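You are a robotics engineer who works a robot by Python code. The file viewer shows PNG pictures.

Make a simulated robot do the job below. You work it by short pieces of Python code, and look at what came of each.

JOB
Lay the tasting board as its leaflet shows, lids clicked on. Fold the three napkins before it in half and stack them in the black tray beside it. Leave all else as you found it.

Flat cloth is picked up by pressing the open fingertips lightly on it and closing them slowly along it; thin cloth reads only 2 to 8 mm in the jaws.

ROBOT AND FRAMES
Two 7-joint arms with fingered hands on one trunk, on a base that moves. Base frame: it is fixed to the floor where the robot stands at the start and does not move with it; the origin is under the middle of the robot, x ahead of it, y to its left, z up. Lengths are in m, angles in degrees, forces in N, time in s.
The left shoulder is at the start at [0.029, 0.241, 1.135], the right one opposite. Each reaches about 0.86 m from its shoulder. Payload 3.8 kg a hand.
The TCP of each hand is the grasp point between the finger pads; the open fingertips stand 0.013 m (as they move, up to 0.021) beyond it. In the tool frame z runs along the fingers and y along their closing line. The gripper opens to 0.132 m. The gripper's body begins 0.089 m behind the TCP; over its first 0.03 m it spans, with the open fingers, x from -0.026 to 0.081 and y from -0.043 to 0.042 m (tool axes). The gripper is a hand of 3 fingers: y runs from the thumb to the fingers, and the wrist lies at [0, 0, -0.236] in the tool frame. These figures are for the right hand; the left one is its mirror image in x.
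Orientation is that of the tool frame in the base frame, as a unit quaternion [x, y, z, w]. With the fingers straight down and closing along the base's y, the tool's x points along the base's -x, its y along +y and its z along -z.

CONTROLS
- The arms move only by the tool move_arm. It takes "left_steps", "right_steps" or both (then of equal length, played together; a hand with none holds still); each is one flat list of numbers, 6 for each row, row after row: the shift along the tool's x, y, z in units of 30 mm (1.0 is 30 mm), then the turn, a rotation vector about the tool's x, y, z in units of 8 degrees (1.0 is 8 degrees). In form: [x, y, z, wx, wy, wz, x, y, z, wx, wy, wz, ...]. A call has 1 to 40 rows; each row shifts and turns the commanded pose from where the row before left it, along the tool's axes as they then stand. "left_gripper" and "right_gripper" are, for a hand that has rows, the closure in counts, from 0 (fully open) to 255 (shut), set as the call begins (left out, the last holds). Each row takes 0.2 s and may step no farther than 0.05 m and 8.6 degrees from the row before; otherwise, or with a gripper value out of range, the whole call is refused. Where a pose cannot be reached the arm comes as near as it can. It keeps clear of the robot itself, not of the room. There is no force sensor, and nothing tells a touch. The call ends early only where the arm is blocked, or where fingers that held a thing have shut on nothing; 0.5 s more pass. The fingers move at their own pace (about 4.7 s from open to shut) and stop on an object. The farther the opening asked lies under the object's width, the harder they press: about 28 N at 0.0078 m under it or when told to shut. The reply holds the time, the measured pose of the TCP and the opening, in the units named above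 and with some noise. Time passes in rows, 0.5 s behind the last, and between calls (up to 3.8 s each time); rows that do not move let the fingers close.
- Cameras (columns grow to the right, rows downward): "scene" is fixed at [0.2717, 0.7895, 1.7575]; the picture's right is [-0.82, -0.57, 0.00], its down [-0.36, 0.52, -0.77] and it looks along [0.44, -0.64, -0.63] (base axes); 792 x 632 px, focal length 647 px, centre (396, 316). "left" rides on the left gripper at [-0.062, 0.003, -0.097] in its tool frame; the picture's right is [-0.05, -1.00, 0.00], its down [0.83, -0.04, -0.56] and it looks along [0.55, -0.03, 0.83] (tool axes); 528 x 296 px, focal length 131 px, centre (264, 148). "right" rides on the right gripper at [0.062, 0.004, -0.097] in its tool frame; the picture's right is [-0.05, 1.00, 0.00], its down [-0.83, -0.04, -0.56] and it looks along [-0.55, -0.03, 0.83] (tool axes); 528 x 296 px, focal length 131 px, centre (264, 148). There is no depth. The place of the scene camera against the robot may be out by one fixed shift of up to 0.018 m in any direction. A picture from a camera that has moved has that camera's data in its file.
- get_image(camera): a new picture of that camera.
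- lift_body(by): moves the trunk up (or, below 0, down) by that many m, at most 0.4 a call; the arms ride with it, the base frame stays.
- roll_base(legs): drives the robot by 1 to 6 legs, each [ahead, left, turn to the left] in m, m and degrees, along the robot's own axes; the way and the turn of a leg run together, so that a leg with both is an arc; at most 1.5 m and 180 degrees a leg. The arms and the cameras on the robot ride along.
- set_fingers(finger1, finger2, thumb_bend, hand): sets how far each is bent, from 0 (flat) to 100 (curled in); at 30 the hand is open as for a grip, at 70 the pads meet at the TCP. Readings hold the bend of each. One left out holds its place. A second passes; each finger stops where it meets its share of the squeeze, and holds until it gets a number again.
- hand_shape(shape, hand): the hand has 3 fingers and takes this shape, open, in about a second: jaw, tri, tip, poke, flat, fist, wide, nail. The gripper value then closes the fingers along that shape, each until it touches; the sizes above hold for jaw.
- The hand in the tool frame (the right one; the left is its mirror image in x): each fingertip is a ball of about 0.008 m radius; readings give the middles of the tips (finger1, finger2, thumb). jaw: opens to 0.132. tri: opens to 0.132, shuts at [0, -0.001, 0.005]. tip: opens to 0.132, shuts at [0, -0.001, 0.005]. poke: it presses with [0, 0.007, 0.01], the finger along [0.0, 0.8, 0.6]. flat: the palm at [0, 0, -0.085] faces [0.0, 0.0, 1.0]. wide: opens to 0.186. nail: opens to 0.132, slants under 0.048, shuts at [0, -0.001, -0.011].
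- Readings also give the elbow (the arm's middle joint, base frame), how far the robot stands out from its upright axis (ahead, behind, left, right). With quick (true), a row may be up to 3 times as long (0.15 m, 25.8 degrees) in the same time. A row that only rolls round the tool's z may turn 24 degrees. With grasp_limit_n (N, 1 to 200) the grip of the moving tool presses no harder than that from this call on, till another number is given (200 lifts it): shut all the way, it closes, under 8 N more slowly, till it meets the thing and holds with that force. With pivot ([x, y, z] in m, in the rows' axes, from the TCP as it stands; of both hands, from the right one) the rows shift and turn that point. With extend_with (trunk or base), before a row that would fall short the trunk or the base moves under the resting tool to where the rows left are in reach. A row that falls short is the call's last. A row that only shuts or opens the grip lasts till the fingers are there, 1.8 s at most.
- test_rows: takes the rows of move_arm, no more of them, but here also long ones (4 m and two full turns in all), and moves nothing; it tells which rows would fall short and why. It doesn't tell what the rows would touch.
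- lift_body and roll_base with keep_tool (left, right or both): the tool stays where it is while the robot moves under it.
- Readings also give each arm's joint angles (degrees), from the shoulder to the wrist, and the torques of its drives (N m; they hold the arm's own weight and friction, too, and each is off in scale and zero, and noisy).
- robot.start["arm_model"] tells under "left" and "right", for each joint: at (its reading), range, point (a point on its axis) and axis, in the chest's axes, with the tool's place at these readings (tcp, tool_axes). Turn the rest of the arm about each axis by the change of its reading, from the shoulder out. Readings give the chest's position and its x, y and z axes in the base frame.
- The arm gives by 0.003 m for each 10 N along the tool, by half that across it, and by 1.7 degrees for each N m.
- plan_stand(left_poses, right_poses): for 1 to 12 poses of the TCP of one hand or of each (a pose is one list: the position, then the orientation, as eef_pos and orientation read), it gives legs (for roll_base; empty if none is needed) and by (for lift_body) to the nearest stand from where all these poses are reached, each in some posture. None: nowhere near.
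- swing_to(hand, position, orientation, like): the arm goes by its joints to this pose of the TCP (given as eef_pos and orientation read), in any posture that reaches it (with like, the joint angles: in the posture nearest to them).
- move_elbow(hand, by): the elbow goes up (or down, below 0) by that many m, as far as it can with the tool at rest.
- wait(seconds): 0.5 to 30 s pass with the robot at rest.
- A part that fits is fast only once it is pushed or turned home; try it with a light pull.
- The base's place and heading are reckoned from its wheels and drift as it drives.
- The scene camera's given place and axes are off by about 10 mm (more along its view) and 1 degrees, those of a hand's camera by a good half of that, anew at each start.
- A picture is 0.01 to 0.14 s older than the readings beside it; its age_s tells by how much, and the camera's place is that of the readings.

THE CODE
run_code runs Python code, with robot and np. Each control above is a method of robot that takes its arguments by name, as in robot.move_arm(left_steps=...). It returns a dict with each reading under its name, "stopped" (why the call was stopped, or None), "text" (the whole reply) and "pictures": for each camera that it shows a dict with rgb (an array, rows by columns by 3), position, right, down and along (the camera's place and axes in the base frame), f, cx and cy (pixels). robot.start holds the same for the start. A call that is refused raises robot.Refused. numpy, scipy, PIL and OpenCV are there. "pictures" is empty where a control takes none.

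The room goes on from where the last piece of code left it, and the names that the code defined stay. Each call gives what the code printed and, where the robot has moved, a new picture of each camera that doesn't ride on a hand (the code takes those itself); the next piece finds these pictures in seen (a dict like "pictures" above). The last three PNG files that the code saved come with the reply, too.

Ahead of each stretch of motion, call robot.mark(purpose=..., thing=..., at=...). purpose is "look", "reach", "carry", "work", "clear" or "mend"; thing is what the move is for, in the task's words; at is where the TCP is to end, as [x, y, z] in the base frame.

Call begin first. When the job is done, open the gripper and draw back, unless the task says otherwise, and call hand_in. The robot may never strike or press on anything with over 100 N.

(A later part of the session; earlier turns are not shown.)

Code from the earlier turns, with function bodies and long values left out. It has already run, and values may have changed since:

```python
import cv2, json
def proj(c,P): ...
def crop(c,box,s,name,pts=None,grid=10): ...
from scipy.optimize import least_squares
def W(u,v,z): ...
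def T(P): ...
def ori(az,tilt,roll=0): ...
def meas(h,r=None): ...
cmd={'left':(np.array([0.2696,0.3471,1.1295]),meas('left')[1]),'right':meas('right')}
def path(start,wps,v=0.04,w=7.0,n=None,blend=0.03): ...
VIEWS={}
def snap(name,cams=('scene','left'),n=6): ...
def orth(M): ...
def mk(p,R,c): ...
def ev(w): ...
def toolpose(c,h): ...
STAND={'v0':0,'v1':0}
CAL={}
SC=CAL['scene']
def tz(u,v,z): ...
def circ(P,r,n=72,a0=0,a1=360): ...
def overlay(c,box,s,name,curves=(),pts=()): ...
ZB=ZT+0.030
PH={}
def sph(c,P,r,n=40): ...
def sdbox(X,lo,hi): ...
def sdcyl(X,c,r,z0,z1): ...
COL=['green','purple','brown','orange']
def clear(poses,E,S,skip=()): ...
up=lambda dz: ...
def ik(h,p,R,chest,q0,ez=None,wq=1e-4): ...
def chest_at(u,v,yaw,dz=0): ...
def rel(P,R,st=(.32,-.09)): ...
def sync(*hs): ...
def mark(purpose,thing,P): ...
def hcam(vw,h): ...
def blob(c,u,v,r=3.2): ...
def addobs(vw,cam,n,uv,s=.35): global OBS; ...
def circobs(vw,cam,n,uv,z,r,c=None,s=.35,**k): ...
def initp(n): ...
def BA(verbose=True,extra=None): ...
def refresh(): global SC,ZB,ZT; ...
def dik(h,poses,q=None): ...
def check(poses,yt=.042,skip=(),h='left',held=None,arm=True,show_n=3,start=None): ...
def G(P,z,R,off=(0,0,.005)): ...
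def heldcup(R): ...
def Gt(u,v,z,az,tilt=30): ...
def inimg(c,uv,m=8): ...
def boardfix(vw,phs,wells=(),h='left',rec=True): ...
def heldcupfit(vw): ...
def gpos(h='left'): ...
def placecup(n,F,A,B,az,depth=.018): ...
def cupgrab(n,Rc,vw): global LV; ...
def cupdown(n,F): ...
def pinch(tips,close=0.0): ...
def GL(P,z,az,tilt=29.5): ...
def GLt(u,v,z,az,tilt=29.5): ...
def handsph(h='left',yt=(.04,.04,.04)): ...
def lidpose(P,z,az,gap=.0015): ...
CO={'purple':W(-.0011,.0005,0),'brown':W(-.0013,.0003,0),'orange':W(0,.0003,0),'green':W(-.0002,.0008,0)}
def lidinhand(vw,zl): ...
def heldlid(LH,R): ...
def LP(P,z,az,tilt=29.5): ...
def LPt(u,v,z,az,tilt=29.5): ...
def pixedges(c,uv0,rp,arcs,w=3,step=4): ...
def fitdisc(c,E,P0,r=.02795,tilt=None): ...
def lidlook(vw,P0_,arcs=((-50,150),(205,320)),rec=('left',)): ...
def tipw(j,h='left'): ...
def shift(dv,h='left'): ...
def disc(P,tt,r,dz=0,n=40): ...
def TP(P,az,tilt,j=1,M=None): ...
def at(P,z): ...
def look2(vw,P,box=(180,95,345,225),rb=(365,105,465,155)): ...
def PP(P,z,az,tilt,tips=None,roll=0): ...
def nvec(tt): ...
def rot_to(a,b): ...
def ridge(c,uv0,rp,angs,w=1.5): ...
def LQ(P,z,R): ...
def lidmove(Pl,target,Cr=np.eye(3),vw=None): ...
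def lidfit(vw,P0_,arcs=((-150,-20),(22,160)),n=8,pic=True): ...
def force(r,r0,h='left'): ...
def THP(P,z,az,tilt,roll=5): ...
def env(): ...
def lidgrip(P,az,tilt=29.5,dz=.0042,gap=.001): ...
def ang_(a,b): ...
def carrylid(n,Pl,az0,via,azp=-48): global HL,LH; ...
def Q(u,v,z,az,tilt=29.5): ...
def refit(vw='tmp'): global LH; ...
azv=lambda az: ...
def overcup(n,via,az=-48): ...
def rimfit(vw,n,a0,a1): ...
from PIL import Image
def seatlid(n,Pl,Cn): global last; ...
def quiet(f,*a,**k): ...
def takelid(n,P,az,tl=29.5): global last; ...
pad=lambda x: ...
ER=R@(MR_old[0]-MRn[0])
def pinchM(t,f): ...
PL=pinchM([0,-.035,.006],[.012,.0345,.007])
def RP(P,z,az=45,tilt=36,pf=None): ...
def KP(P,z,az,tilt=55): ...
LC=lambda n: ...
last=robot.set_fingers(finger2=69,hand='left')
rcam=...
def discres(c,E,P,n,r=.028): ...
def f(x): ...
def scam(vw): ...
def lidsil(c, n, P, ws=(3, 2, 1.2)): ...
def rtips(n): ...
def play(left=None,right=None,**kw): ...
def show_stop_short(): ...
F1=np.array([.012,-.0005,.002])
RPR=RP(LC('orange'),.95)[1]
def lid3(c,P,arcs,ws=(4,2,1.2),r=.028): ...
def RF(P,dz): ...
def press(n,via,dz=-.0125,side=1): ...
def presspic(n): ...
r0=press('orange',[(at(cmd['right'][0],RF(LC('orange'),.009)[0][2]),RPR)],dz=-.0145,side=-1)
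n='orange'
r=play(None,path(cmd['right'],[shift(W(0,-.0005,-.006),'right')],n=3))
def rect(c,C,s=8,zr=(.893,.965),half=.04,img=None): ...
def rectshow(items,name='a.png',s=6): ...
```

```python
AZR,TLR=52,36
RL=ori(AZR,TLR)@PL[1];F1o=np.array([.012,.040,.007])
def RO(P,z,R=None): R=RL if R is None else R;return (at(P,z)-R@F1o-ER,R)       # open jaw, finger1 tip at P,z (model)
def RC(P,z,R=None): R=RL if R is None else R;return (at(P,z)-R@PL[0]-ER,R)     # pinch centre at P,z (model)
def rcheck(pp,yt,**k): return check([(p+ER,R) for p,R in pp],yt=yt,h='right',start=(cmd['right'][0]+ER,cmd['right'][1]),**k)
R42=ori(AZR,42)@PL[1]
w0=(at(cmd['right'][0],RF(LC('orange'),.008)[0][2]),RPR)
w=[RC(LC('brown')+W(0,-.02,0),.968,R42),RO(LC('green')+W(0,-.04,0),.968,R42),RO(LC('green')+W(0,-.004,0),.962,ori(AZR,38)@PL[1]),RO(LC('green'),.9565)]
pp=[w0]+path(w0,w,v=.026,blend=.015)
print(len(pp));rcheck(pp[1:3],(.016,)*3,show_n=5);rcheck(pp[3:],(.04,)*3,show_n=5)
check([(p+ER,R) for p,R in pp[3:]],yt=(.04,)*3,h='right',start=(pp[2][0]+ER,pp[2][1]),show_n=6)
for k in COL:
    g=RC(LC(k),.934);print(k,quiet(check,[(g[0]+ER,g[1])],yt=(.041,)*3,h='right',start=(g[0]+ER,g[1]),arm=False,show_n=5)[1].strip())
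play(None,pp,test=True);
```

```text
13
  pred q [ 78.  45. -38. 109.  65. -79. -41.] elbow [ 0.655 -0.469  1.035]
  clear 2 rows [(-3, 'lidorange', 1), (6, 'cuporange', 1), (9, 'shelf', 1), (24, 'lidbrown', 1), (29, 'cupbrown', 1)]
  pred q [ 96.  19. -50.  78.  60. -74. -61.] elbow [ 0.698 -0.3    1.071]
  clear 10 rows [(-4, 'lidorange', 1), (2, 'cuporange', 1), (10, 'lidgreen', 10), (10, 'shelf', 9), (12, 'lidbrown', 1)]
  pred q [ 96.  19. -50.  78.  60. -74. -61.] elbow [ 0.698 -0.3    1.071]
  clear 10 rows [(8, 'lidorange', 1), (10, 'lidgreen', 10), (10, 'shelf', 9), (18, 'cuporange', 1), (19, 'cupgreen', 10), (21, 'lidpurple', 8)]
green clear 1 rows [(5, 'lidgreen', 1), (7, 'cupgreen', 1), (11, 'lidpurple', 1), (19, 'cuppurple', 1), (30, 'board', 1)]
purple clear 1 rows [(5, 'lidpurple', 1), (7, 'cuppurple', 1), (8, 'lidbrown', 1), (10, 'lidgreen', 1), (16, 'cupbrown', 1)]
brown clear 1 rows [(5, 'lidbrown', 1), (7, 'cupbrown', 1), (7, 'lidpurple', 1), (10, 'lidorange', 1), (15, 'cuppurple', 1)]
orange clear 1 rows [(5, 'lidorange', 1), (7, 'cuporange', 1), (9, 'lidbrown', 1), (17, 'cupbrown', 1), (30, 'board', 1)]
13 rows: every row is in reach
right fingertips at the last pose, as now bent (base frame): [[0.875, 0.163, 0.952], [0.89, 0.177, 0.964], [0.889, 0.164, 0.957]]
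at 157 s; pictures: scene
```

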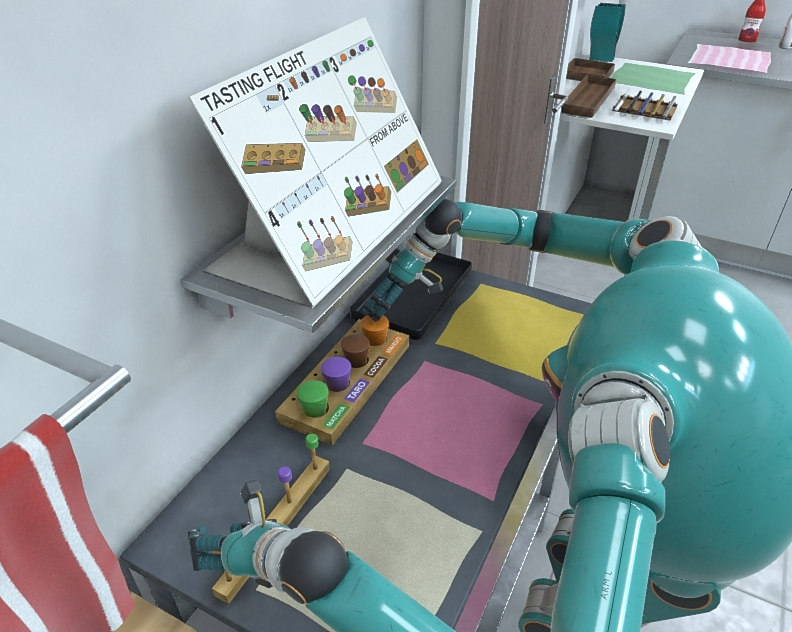

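```python
mark('reach','green lid',pp[-1][0])
r=play(None,path(cmd['right'],[w0],n=2))
pp=path(cmd['right'],[RC(LC('orange')+W(0,.025,0),.966,orth(R42+RPR))]+w,v=.028,blend=.015)
m=rcheck(pp[:2],(.016,)*3,show_n=3);m2=check([(p+ER,R) for p,R in pp[2:]],yt=(.04,)*3,h='right',start=(pp[1][0]+ER,pp[1][1]),show_n=4)
if min(m,m2)>=7:
    r0=play(None,pp,rg=131);print(r0['right_fingertips'],rtips('green'))
    n='green';d=snap('b_green',('scene','right'),n=10);STAND['b_green']=1
    def balls(c,h='right',rr=.008):
        p,R=meas(h);o=[]
        for t in last[h+'_fingertips']:
            X=p+(ER if h=='right' else 0)+R@np.array(t);dv=(X-c['position'])/np.linalg.norm(X-c['position']);a=np.cross(dv,[0,0,1]);a/=np.linalg.norm(a);b=np.cross(dv,a)
            o.append(np.array([X+rr*(a*np.cos(k)+b*np.sin(k)) for k in np.linspace(0,2*np.pi,20)]))
        return o
    cs=scam('b_green');overlay(cs,(270,335,380,425),11,'c.png',balls(cs))
    c=rcam('b_green');overlay(c,(150,50,380,190),5.5,'a.png',balls(c)+[circ(at(LC(k),.939),.028,36) for k in COL]+[circ(PH[k],.0037,8) for k in COL])
```

```text
t 157.9 stopped: None
right uvz [ 0.8703 -0.1319  0.9652] err mm [-0.8 -0.3  1.4] deg 0.09 open 0.0 bend [72.0, 72.0, 71.0] 
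   q [76.0, 46.7, -35.7, 109.3, 65.8, -80.4, -34.5] elbow [ 0.649 -0.48   1.03 ]
  pred q [ 78.  46. -37. 110.  65. -79. -40.] elbow [ 0.656 -0.471  1.034]
  clear 2 rows [(9, 'shelf', 1), (11, 'lidorange', 1), (20, 'cuporange', 1)]
  pred q [ 96.  19. -50.  79.  60. -74. -60.] elbow [ 0.7   -0.301  1.07 ]
  clear 10 rows [(9, 'lidorange', 1), (10, 'lidgreen', 10), (10, 'shelf', 1), (18, 'cuporange', 1)]
t 160.7 stopped: None
right uvz [0.8971 0.0685 0.9608] err mm [0.2 0.4 1. ] deg 0.12 open 0.0638 bend [51.0, 51.0, 50.0] 
   q [95.0, 19.8, -50.3, 79.4, 59.4, -74.3, -60.6] elbow [ 0.7   -0.306  1.067]
[[0.012, 0.0393, 0.0068], [-0.0121, 0.0395, 0.0055], [0.0001, -0.0413, 0.0037]] [array([ 0.6, -0.3, 18.5]), array([ 63.1, -52.6,  19.1])]
at 161 s; pictures: scene, c.png, a.png
```

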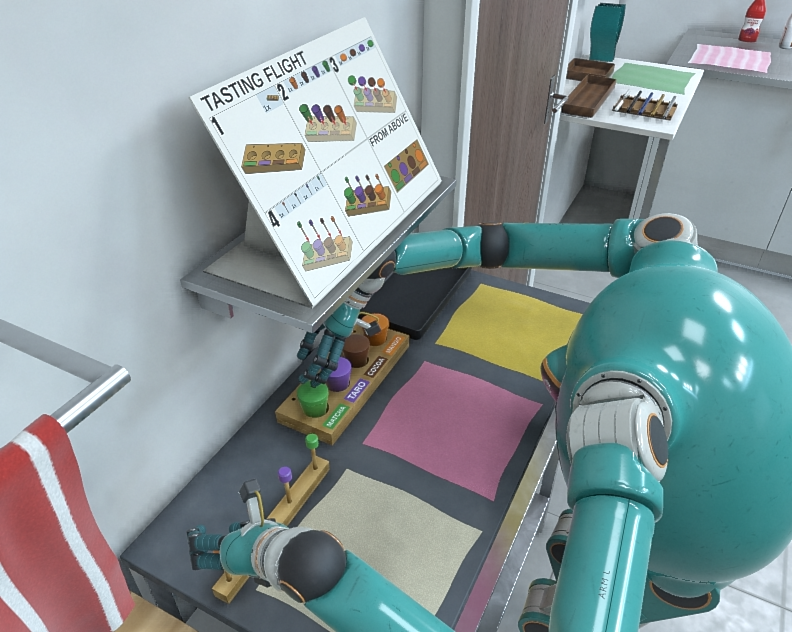

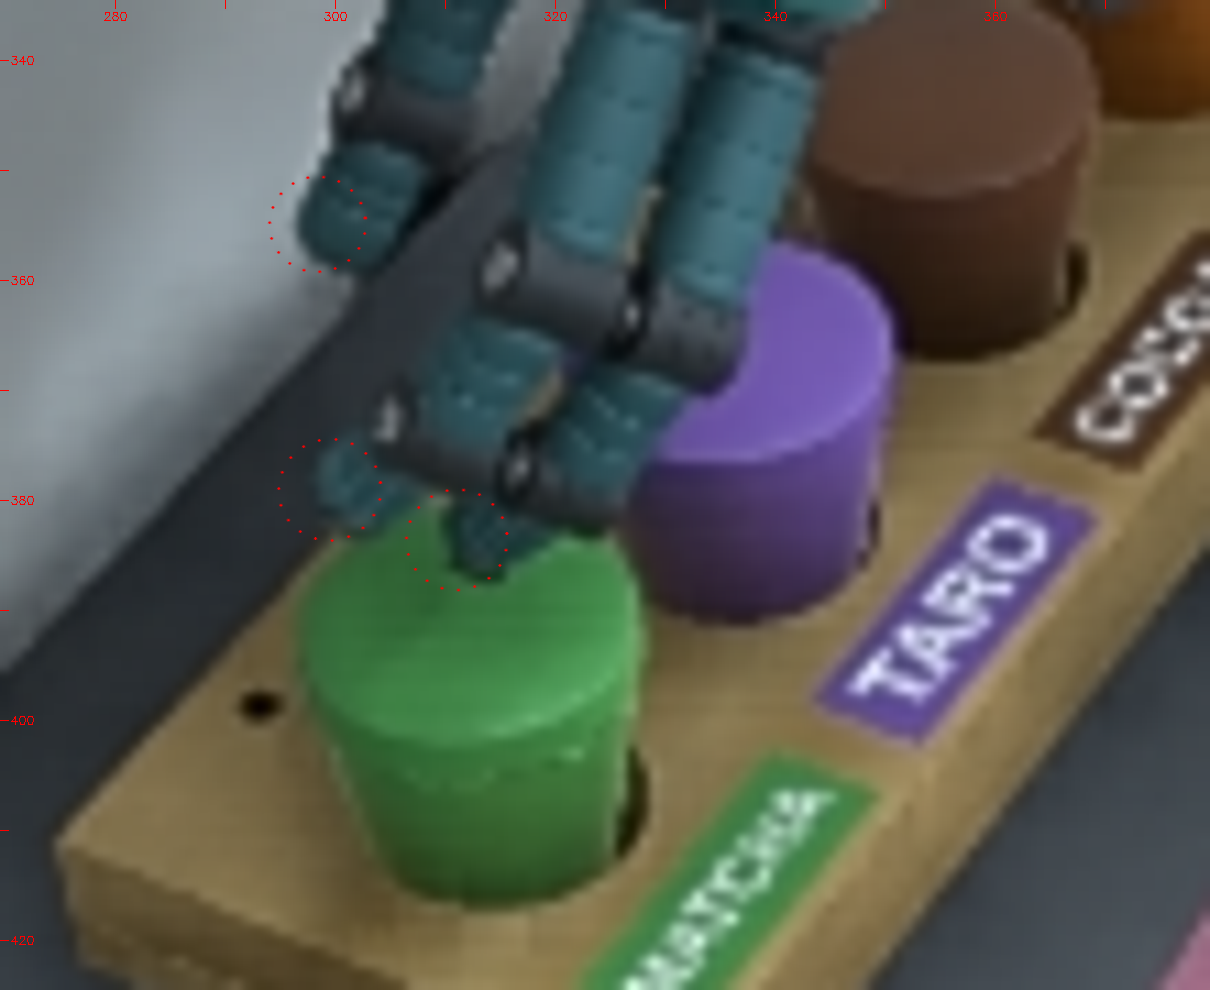

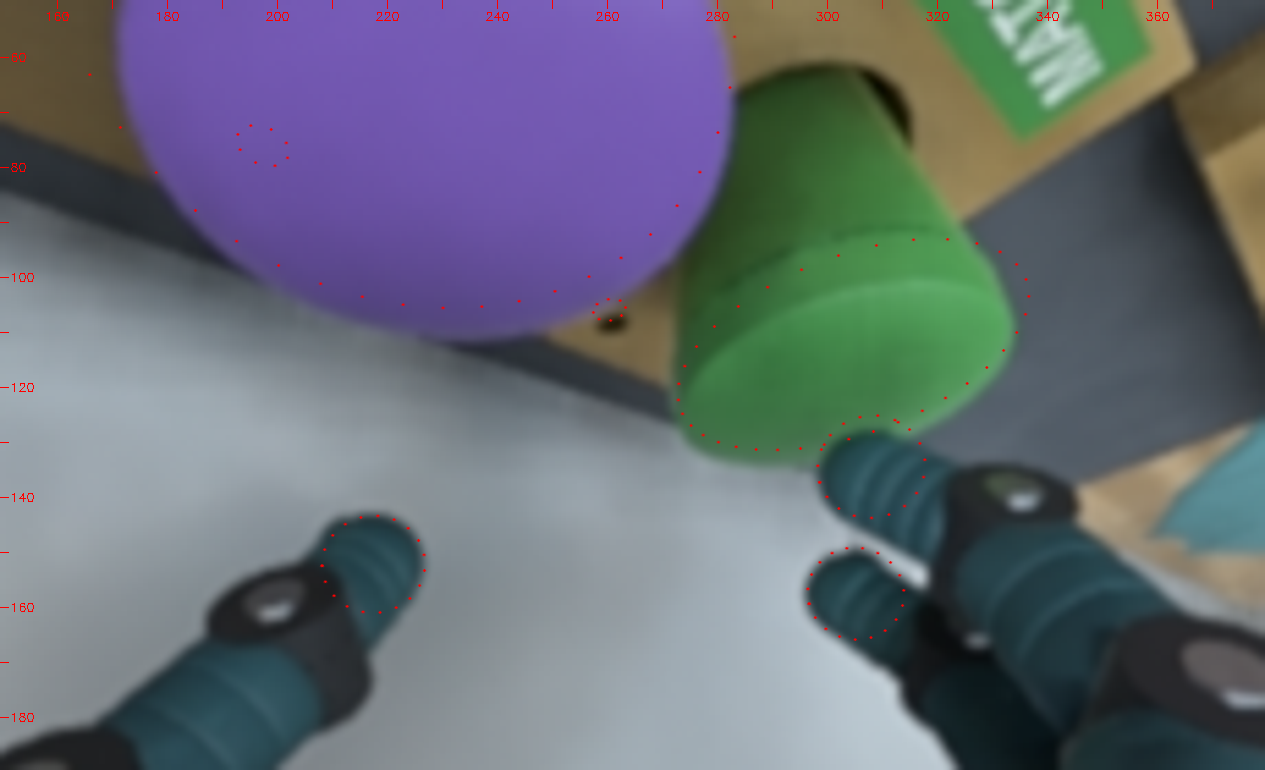

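```python
p,R=toolpose(d['right'],'right');tp=np.array(last['right_fingertips'])
sT=np.array([[314.3,383],[302.7,378.5],[301.3,354.3]]);hT=np.array([[307.5,136],[305,158],[217,152.3]])
Ep=np.array([[171,57],[176,77],[190,95],[210,107],[235,111.7],[258,107.5],[273,97],[281,81],[282.7,68],[280,52]])
Eg=np.array([[273.5,128],[280,132.8],[290,134.3],[322,125],[330,118.5],[334,110]])
M0=CAL['mount']['right'];ER0=ER.copy()
def model(x):
    e=ER0+W(*x[:3])/1000;return e,mk(p+e+R@(M0[0]+x[3:6]/1000),R@M0[1]@ev(x[6:9]),d['right'])
def f(x):
    e,c=model(x);X=p+e+tp@R.T;z=np.array([0,0,1.])
    return np.r_[(proj(SC,X)-sT).ravel()/.6,(proj(c,X)-hT).ravel()/.8,(proj(c,PH['green'])-(260.8,108.5))/.5,(proj(c,W(.803,.138,ZB))-(367,62))/2,
      discres(c,Ep,at(LC('purple'),.938),z)/.8,discres(c,Eg,at(LC('green'),.9395),z)/1.2,x[:3]/6,x[3:6]/3,x[6:]/.5]
s=least_squares(f,np.zeros(9));print(s.x.round(1),s.fun.round(1))
ER,c=model(s.x);CAL['mount']['right']=(M0[0]+s.x[3:6]/1000,M0[1]@ev(s.x[6:9]));print('ER',(T(ER)*1000).round(1),CAL['mount']['right'][0],rtips('green'))
overlay(c,(150,50,380,190),5.5,'a.png',balls(c)+[circ(at(LC(k),.939),.028,36) for k in COL]+[circ(PH[k],.0037,8) for k in COL]);
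```

```text
[-3.9 -5.2 -1.1  1.8  0.1  1.1 -0.9  0.1 -0. ] [-0.2 -0.2  0.  -0.3  0.3 -0.1 -0.1 -0.8 -0.5 -0.1  0.8  0.6  0.5  1.  -0.1  0.1  0.3  0.1 -0.1 -0.1  0.3  1.4  1.1 -0.4 -0.5 -0.1  0.2 -0.9 -1.
  0.1 -0.1 -0.3 -0.7 -0.9 -0.2  0.6  0.   0.4 -1.8  0.3 -0. ]
ER [-4.5  1.1  3.8] [ 0.0696  0.0033 -0.0925] [array([-3.4, -5.4, 17.5]), array([ 59.2, -57.7,  18. ])]
at 161 s; pictures: a.png
```

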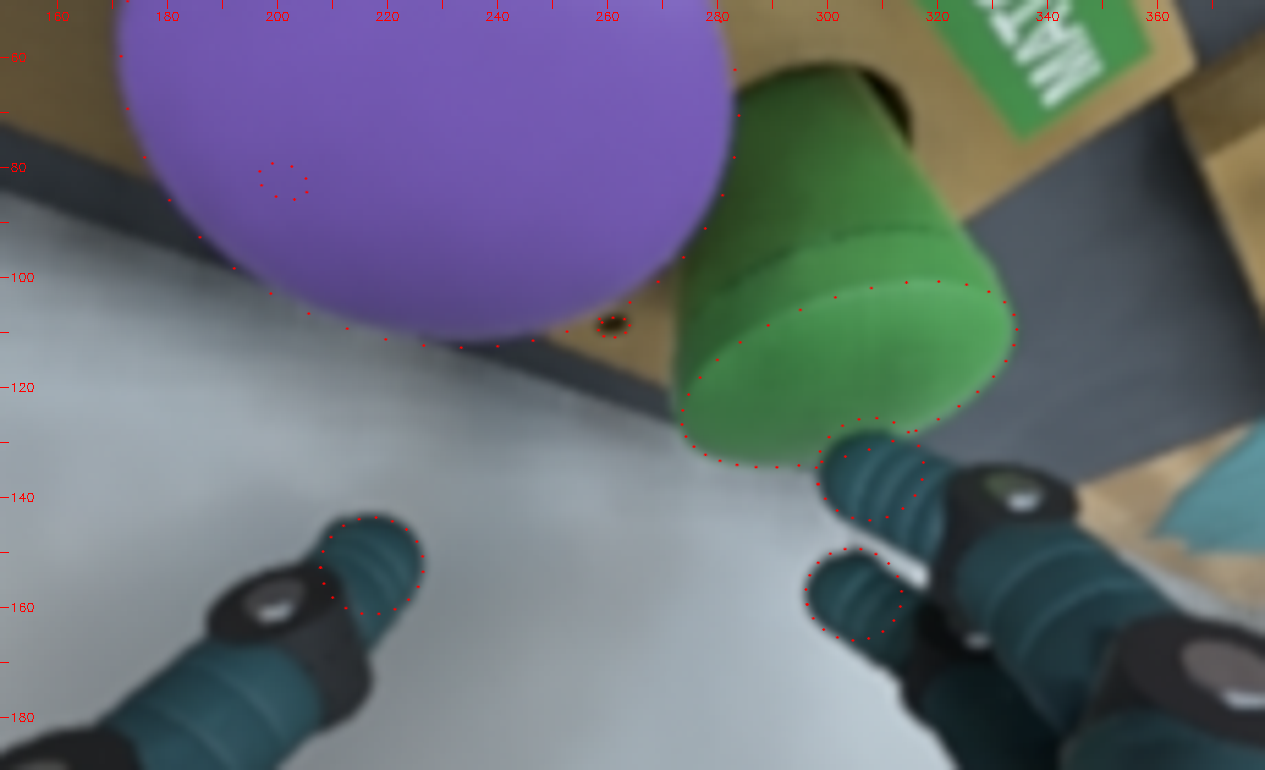

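```python
mark('work','green lid',RO(LC('green'),.948)[0])
r=play(None,path(cmd['right'],[RO(LC(n),.9545),RO(LC(n),.9365)],n=6,blend=.002));print(rtips(n),'F',force(r,r0,'right'),r['right_fingertips'])
def presspic(n,box=(240,55,360,150)):
    snap('a_'+n,('scene','right'),n=8);STAND['a_'+n]=1
    x,y=np.round(proj(SC,at(LC(n),.93))).astype(int)
    Image.fromarray(np.hstack([crop(scam(v_+n),(x-30,y-28,x+40,y+28),10,'c.png') for v_ in ('b_','a_')])).save('c.png')
    Image.fromarray(np.hstack([crop(rcam(v_+n),box,6,'a.png') for v_ in ('b_','a_')])).save('a.png')
presspic(n)
```

```text
t 162.3 stopped: None
right uvz [0.9006 0.0739 0.9519] err mm [-0.4  0.7 11.1] deg 1.35 open 0.064 bend [51.0, 51.0, 50.0] 
   q [93.9, 19.0, -50.2, 77.7, 59.2, -72.0, -61.5] elbow [ 0.698 -0.303  1.06 ]
[array([-1.5, -0.9, 11.7]), array([ 62.5, -52.1,   8.3])] F [ 0.6 -1.5 17.3] [[0.0122, 0.0399, 0.0039], [-0.0121, 0.0395, 0.0055], [0.0001, -0.0413, 0.0037]]
at 162 s; pictures: scene, c.png, a.png
```

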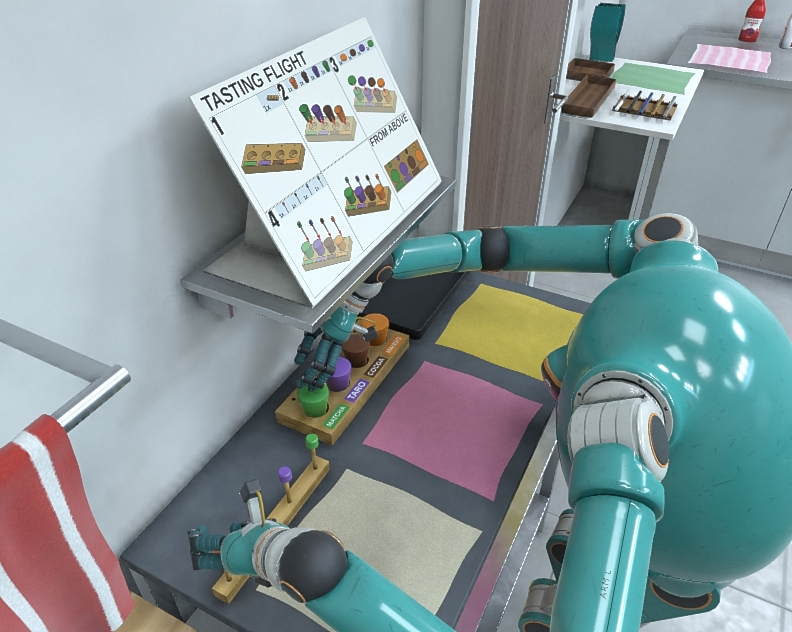

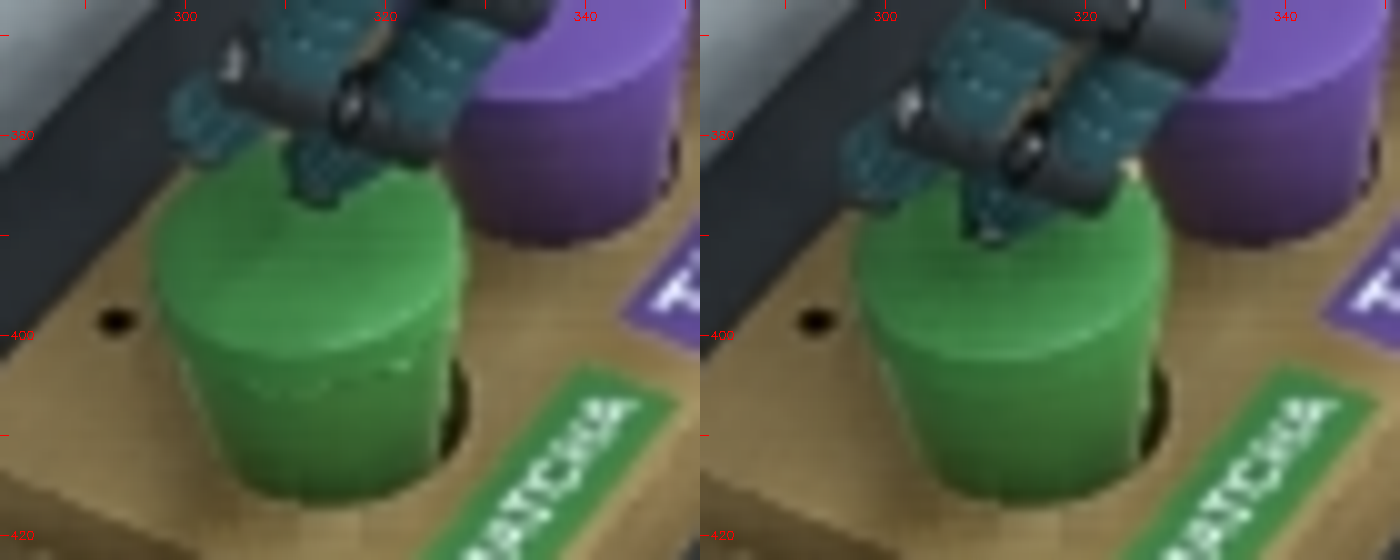

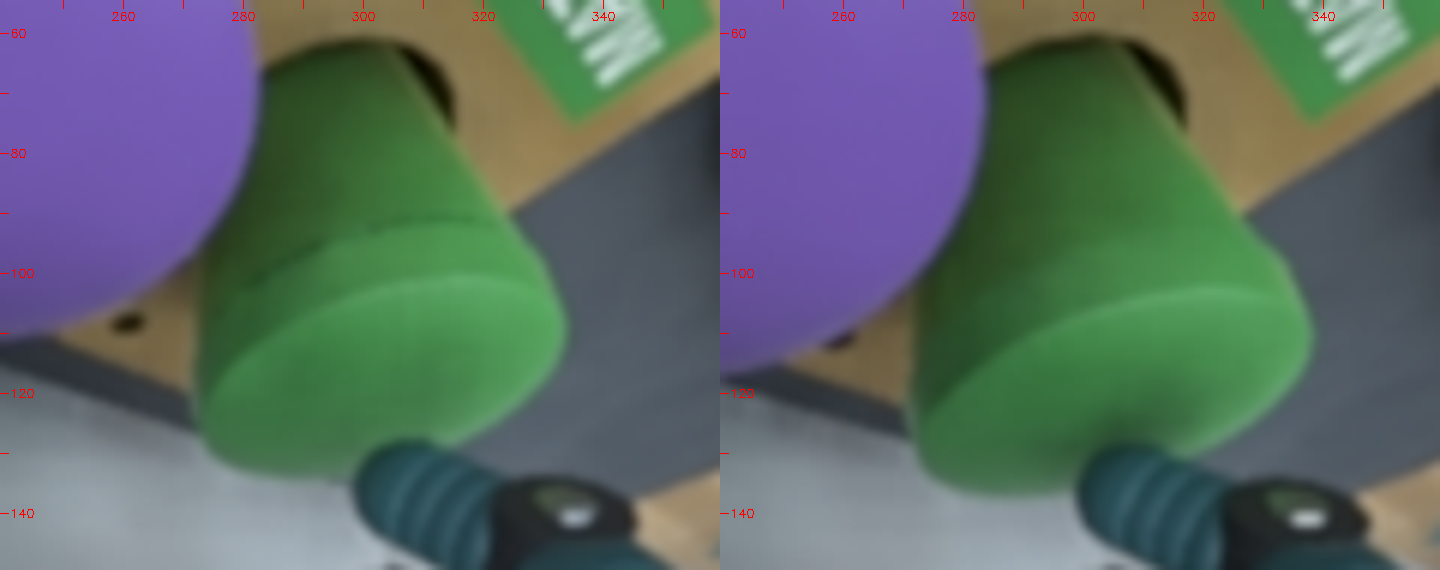

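```python
RE=W(0,.0005,.001)   # usual lag of the right arm
def RCe(P,z): g=RC(P,z);return (g[0]-RE,g[1])
def goto_pinch(n,pre,rg=None):
    tgt=RCe(LC(n),.9352)
    pp=pre+path(pre[-1],[RCe(LC(n),.957),tgt],v=.022,blend=.008)
    m=check([(p+ER,R) for p,R in pp[len(pre):]],yt=(.0405,)*3,h='right',start=(pre[-1][0]+ER,pre[-1][1]),show_n=4)
    if m<2: return False
    r=play(None,pp,rg=rg);print(rtips(n))
    snap('q0_'+n,('scene','right'),n=6);STAND['q0_'+n]=1;c=rcam('q0_'+n)
    overlay(c,(190,80,340,190),8,'a.png',balls(c)+[circ(at(LC(n),.938),.028,36)]);return True
mark('work','green lid',RCe(LC('green'),.94)[0])
goto_pinch('green',path(cmd['right'],[RO(LC('green'),.957)],n=2))
```

```text
pred q [ 94.  16. -53.  82.  55. -74. -55.] elbow [ 0.694 -0.287  1.056]
  clear 5 rows [(4, 'lidgreen', 5), (7, 'cupgreen', 5), (10, 'shelf', 1), (11, 'lidpurple', 5)]
t 164.1 stopped: None
right uvz [0.8691 0.0985 0.9402] err mm [-0.2  0.1  1.1] deg 0.18 open 0.064 bend [51.0, 51.0, 50.0] 
   q [93.8, 16.1, -52.8, 81.3, 55.2, -73.8, -55.3] elbow [ 0.695 -0.288  1.054]
[array([-32.8,  24.9,  -2.3]), array([ 30.6, -27.1,  -2.9])]
at 164 s; pictures: scene, a.png
```

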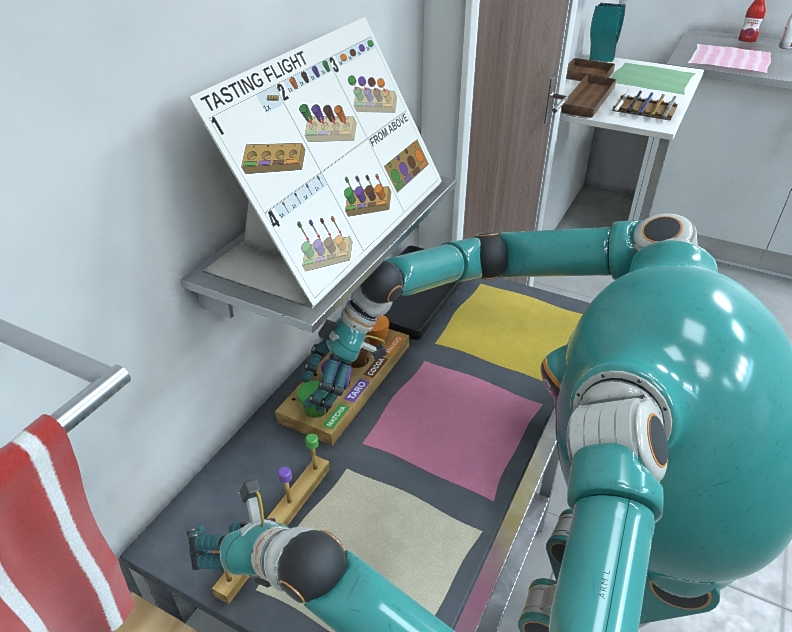

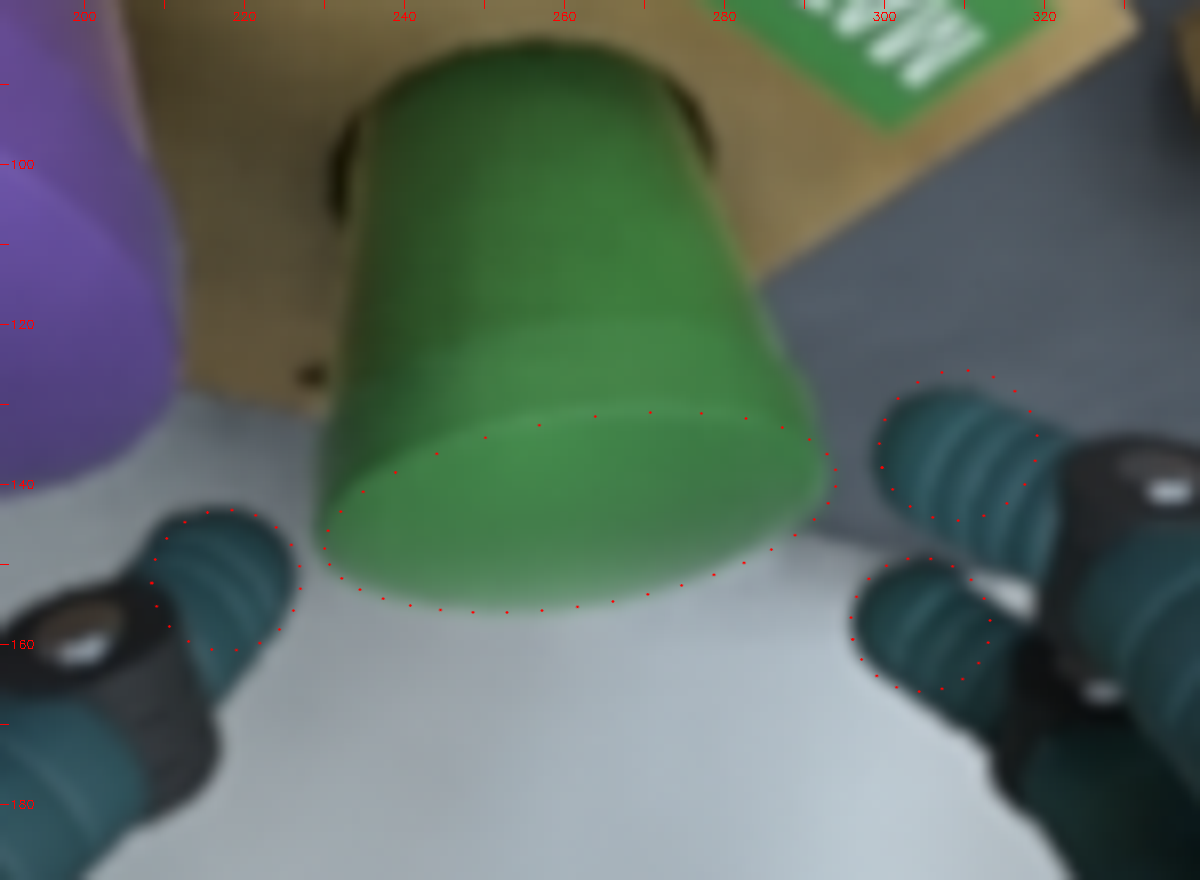

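```python
YD=ori(AZR,TLR)[:,1]
def pull(n,adj=np.zeros(3),h=.0055):
    g=shift(adj,'right');r=play(None,[g,g,g]+path(g,[(g[0]+up(h),g[1])],n=2),rg=158,grasp_limit_n=10);print(rtips(n),r['right_fingertips'])
    snap('q1_'+n,('scene','right'),n=6);STAND['q1_'+n]=1
    x,y=np.round(proj(SC,at(LC(n),.93))).astype(int)
    Image.fromarray(np.hstack([crop(scam(v_+n),(x-30,y-28,x+40,y+32),10,'c.png') for v_ in ('q0_','q1_')])).save('c.png')
    Image.fromarray(np.hstack([crop(rcam(v_+n),(200,70,330,175),6,'a.png') for v_ in ('q0_','q1_')])).save('a.png');return g
gq=pull('green',-YD*.0013-up(.002))
```

```text
t 165.6 stopped: None
right uvz [0.8701 0.0977 0.9435] err mm [-0.2  0.1  0.9] deg 0.18 open 0.0473 bend [54.0, 58.0, 55.0] 
   q [94.1, 16.2, -52.5, 81.1, 55.5, -74.1, -55.5] elbow [ 0.696 -0.287  1.056]
[array([-27.2,  19.9,   0.1]), array([ 26.9, -22. ,   1.7])] [[0.0121, 0.0343, 0.0061], [-0.0123, 0.0277, 0.0045], [-0.0006, -0.033, 0.0042]]
at 166 s; pictures: scene, c.png, a.png
```

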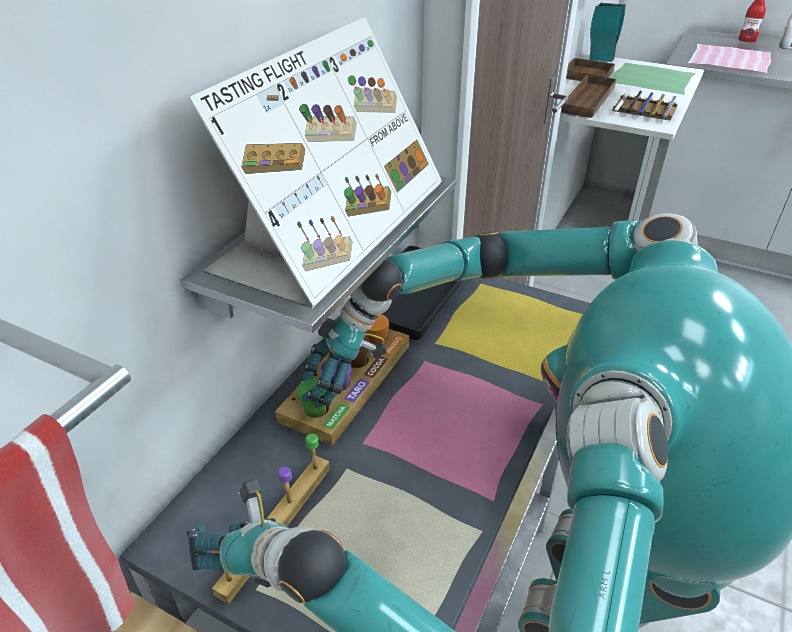

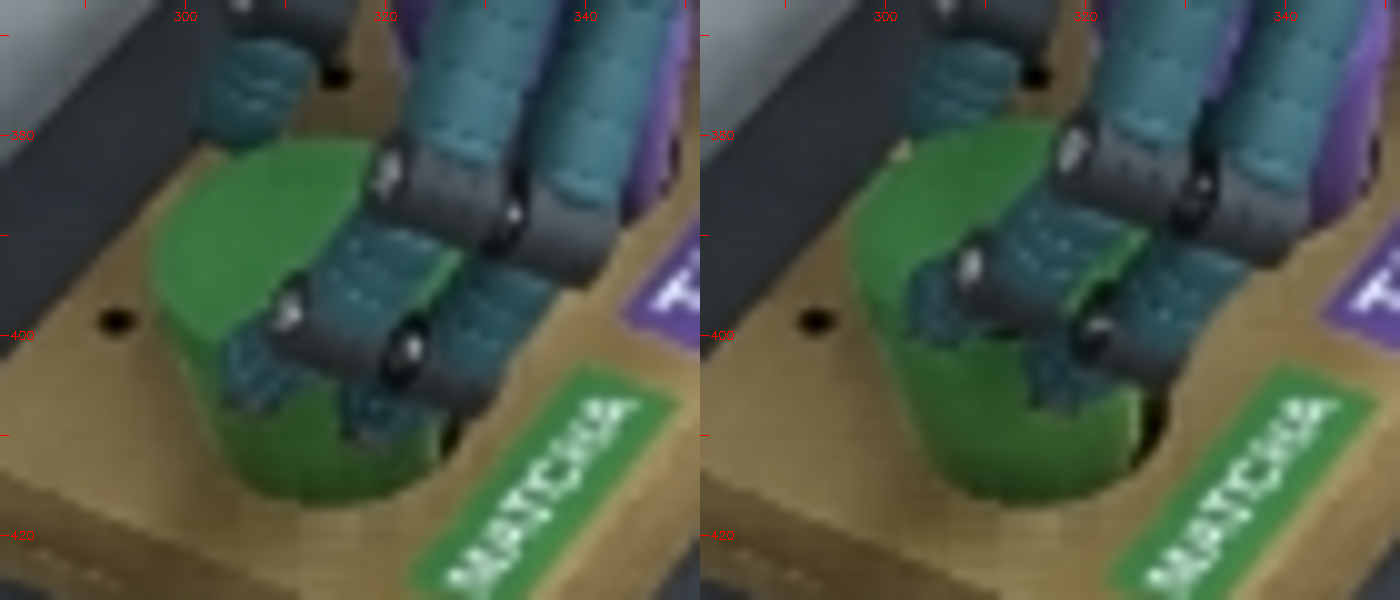

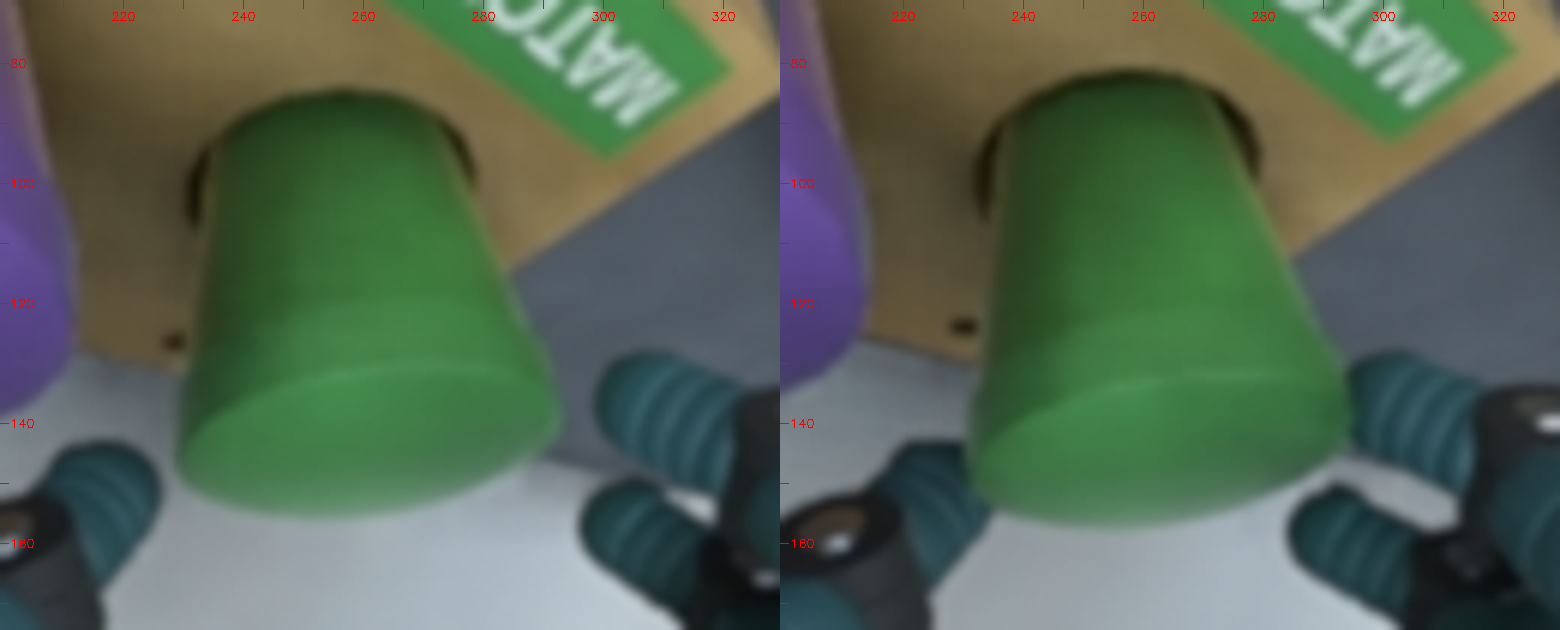

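```python
ADJ=-YD*.0013-up(.002)
def RCe(P,z): g=RC(P,z);return (g[0]-RE+ADJ,g[1])
def nextlid(n,g,z=.9352):
    play(None,path(cmd['right'],[(g[0]-up(.0005),g[1])],n=2))
    mark('work',n+' lid',RCe(LC(n),.94)[0])
    top=(at(cmd['right'][0],RCe(LC(n),.960)[0][2]),RL);mid=((top[0]+RCe(LC(n),.960)[0])/2+up(.003),ori(AZR,38)@PL[1])
    pp=[cmd['right']]*2+path(cmd['right'],[top,mid,RCe(LC(n),.960),RCe(LC(n),z)],v=.022,blend=.01)
    m=rcheck(pp[2:],(.0405,)*3,show_n=5)
    if m<2: return False
    r=play(None,pp,rg=131);print(rtips(n))
    snap('q0_'+n,('scene','right'),n=6);STAND['q0_'+n]=1;c=rcam('q0_'+n)
    overlay(c,(190,80,340,190),8,'b.png',balls(c)+[circ(at(LC(n),.938),.028,36)]);return True
nextlid('purple',gq)
```

```text
t 166.5 stopped: None
right uvz [0.8699 0.098  0.9383] err mm [-0.4  0.4  1.7] deg 0.18 open 0.0488 bend [54.0, 56.0, 55.0] 
   q [93.6, 16.1, -52.8, 81.1, 55.1, -73.6, -55.6] elbow [ 0.694 -0.288  1.053]
  pred q [ 88.  27. -50.  95.  58. -76. -56.] elbow [ 0.691 -0.359  1.04 ]
  clear 8 rows [(3, 'lidgreen', 1), (3, 'lidpurple', 8), (5, 'cuppurple', 8), (6, 'lidbrown', 8), (7, 'cupgreen', 1)]
t 169.7 stopped: None
right uvz [0.8679 0.0217 0.9374] err mm [ 0.2 -0.1  0.3] deg 0.26 open 0.0643 bend [51.0, 51.0, 51.0] 
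   q [87.5, 27.4, -49.9, 94.3, 57.4, -75.8, -56.4] elbow [ 0.691 -0.36   1.038]
[array([-30.7,  23.7,  -4.9]), array([ 32.8, -28.9,  -5.6])]
at 170 s; pictures: scene, b.png
```

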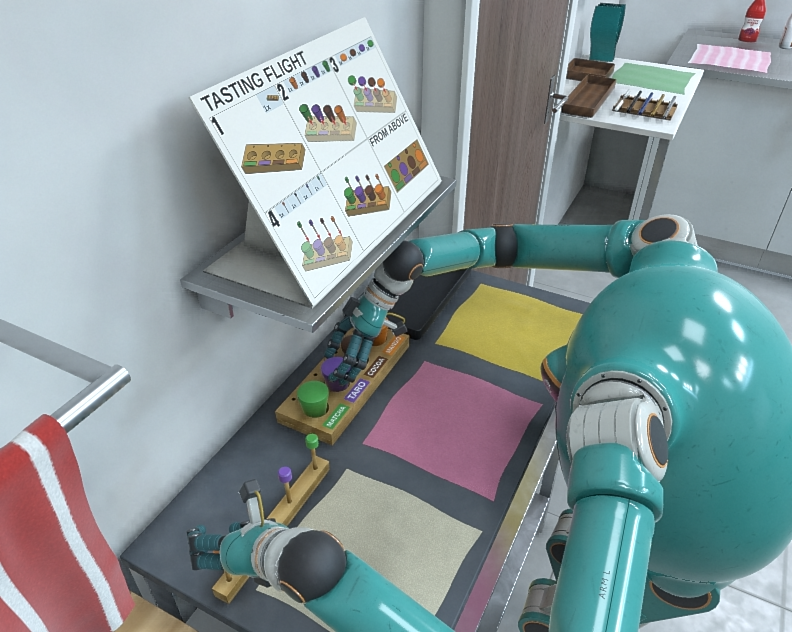

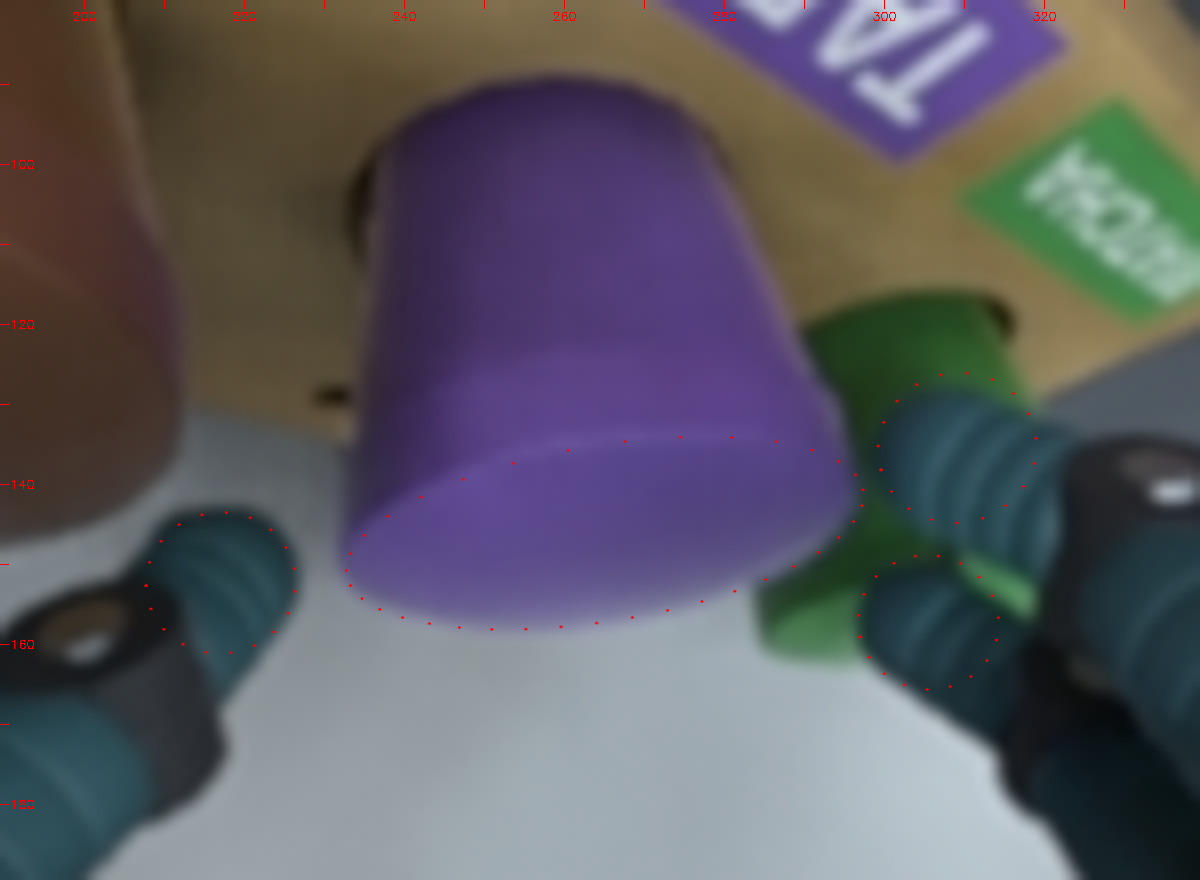

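```python
gq=pull('purple',YD*.0008+up(.0005))
```

```text
t 171.8 stopped: None
right uvz [0.8664 0.0224 0.944 ] err mm [-0.7  0.1  0.9] deg 0.26 open 0.049 bend [54.0, 56.0, 55.0] 
   q [88.1, 27.5, -49.6, 94.6, 57.8, -76.4, -56.0] elbow [ 0.692 -0.359  1.041]
[array([-29.1,  21.4,   0.3]), array([ 25.7, -22.5,   1.8])] [[0.0123, 0.0355, 0.0065], [-0.0118, 0.0308, 0.0048], [0.0002, -0.0336, 0.004]]
at 172 s; pictures: scene, c.png, a.png
```

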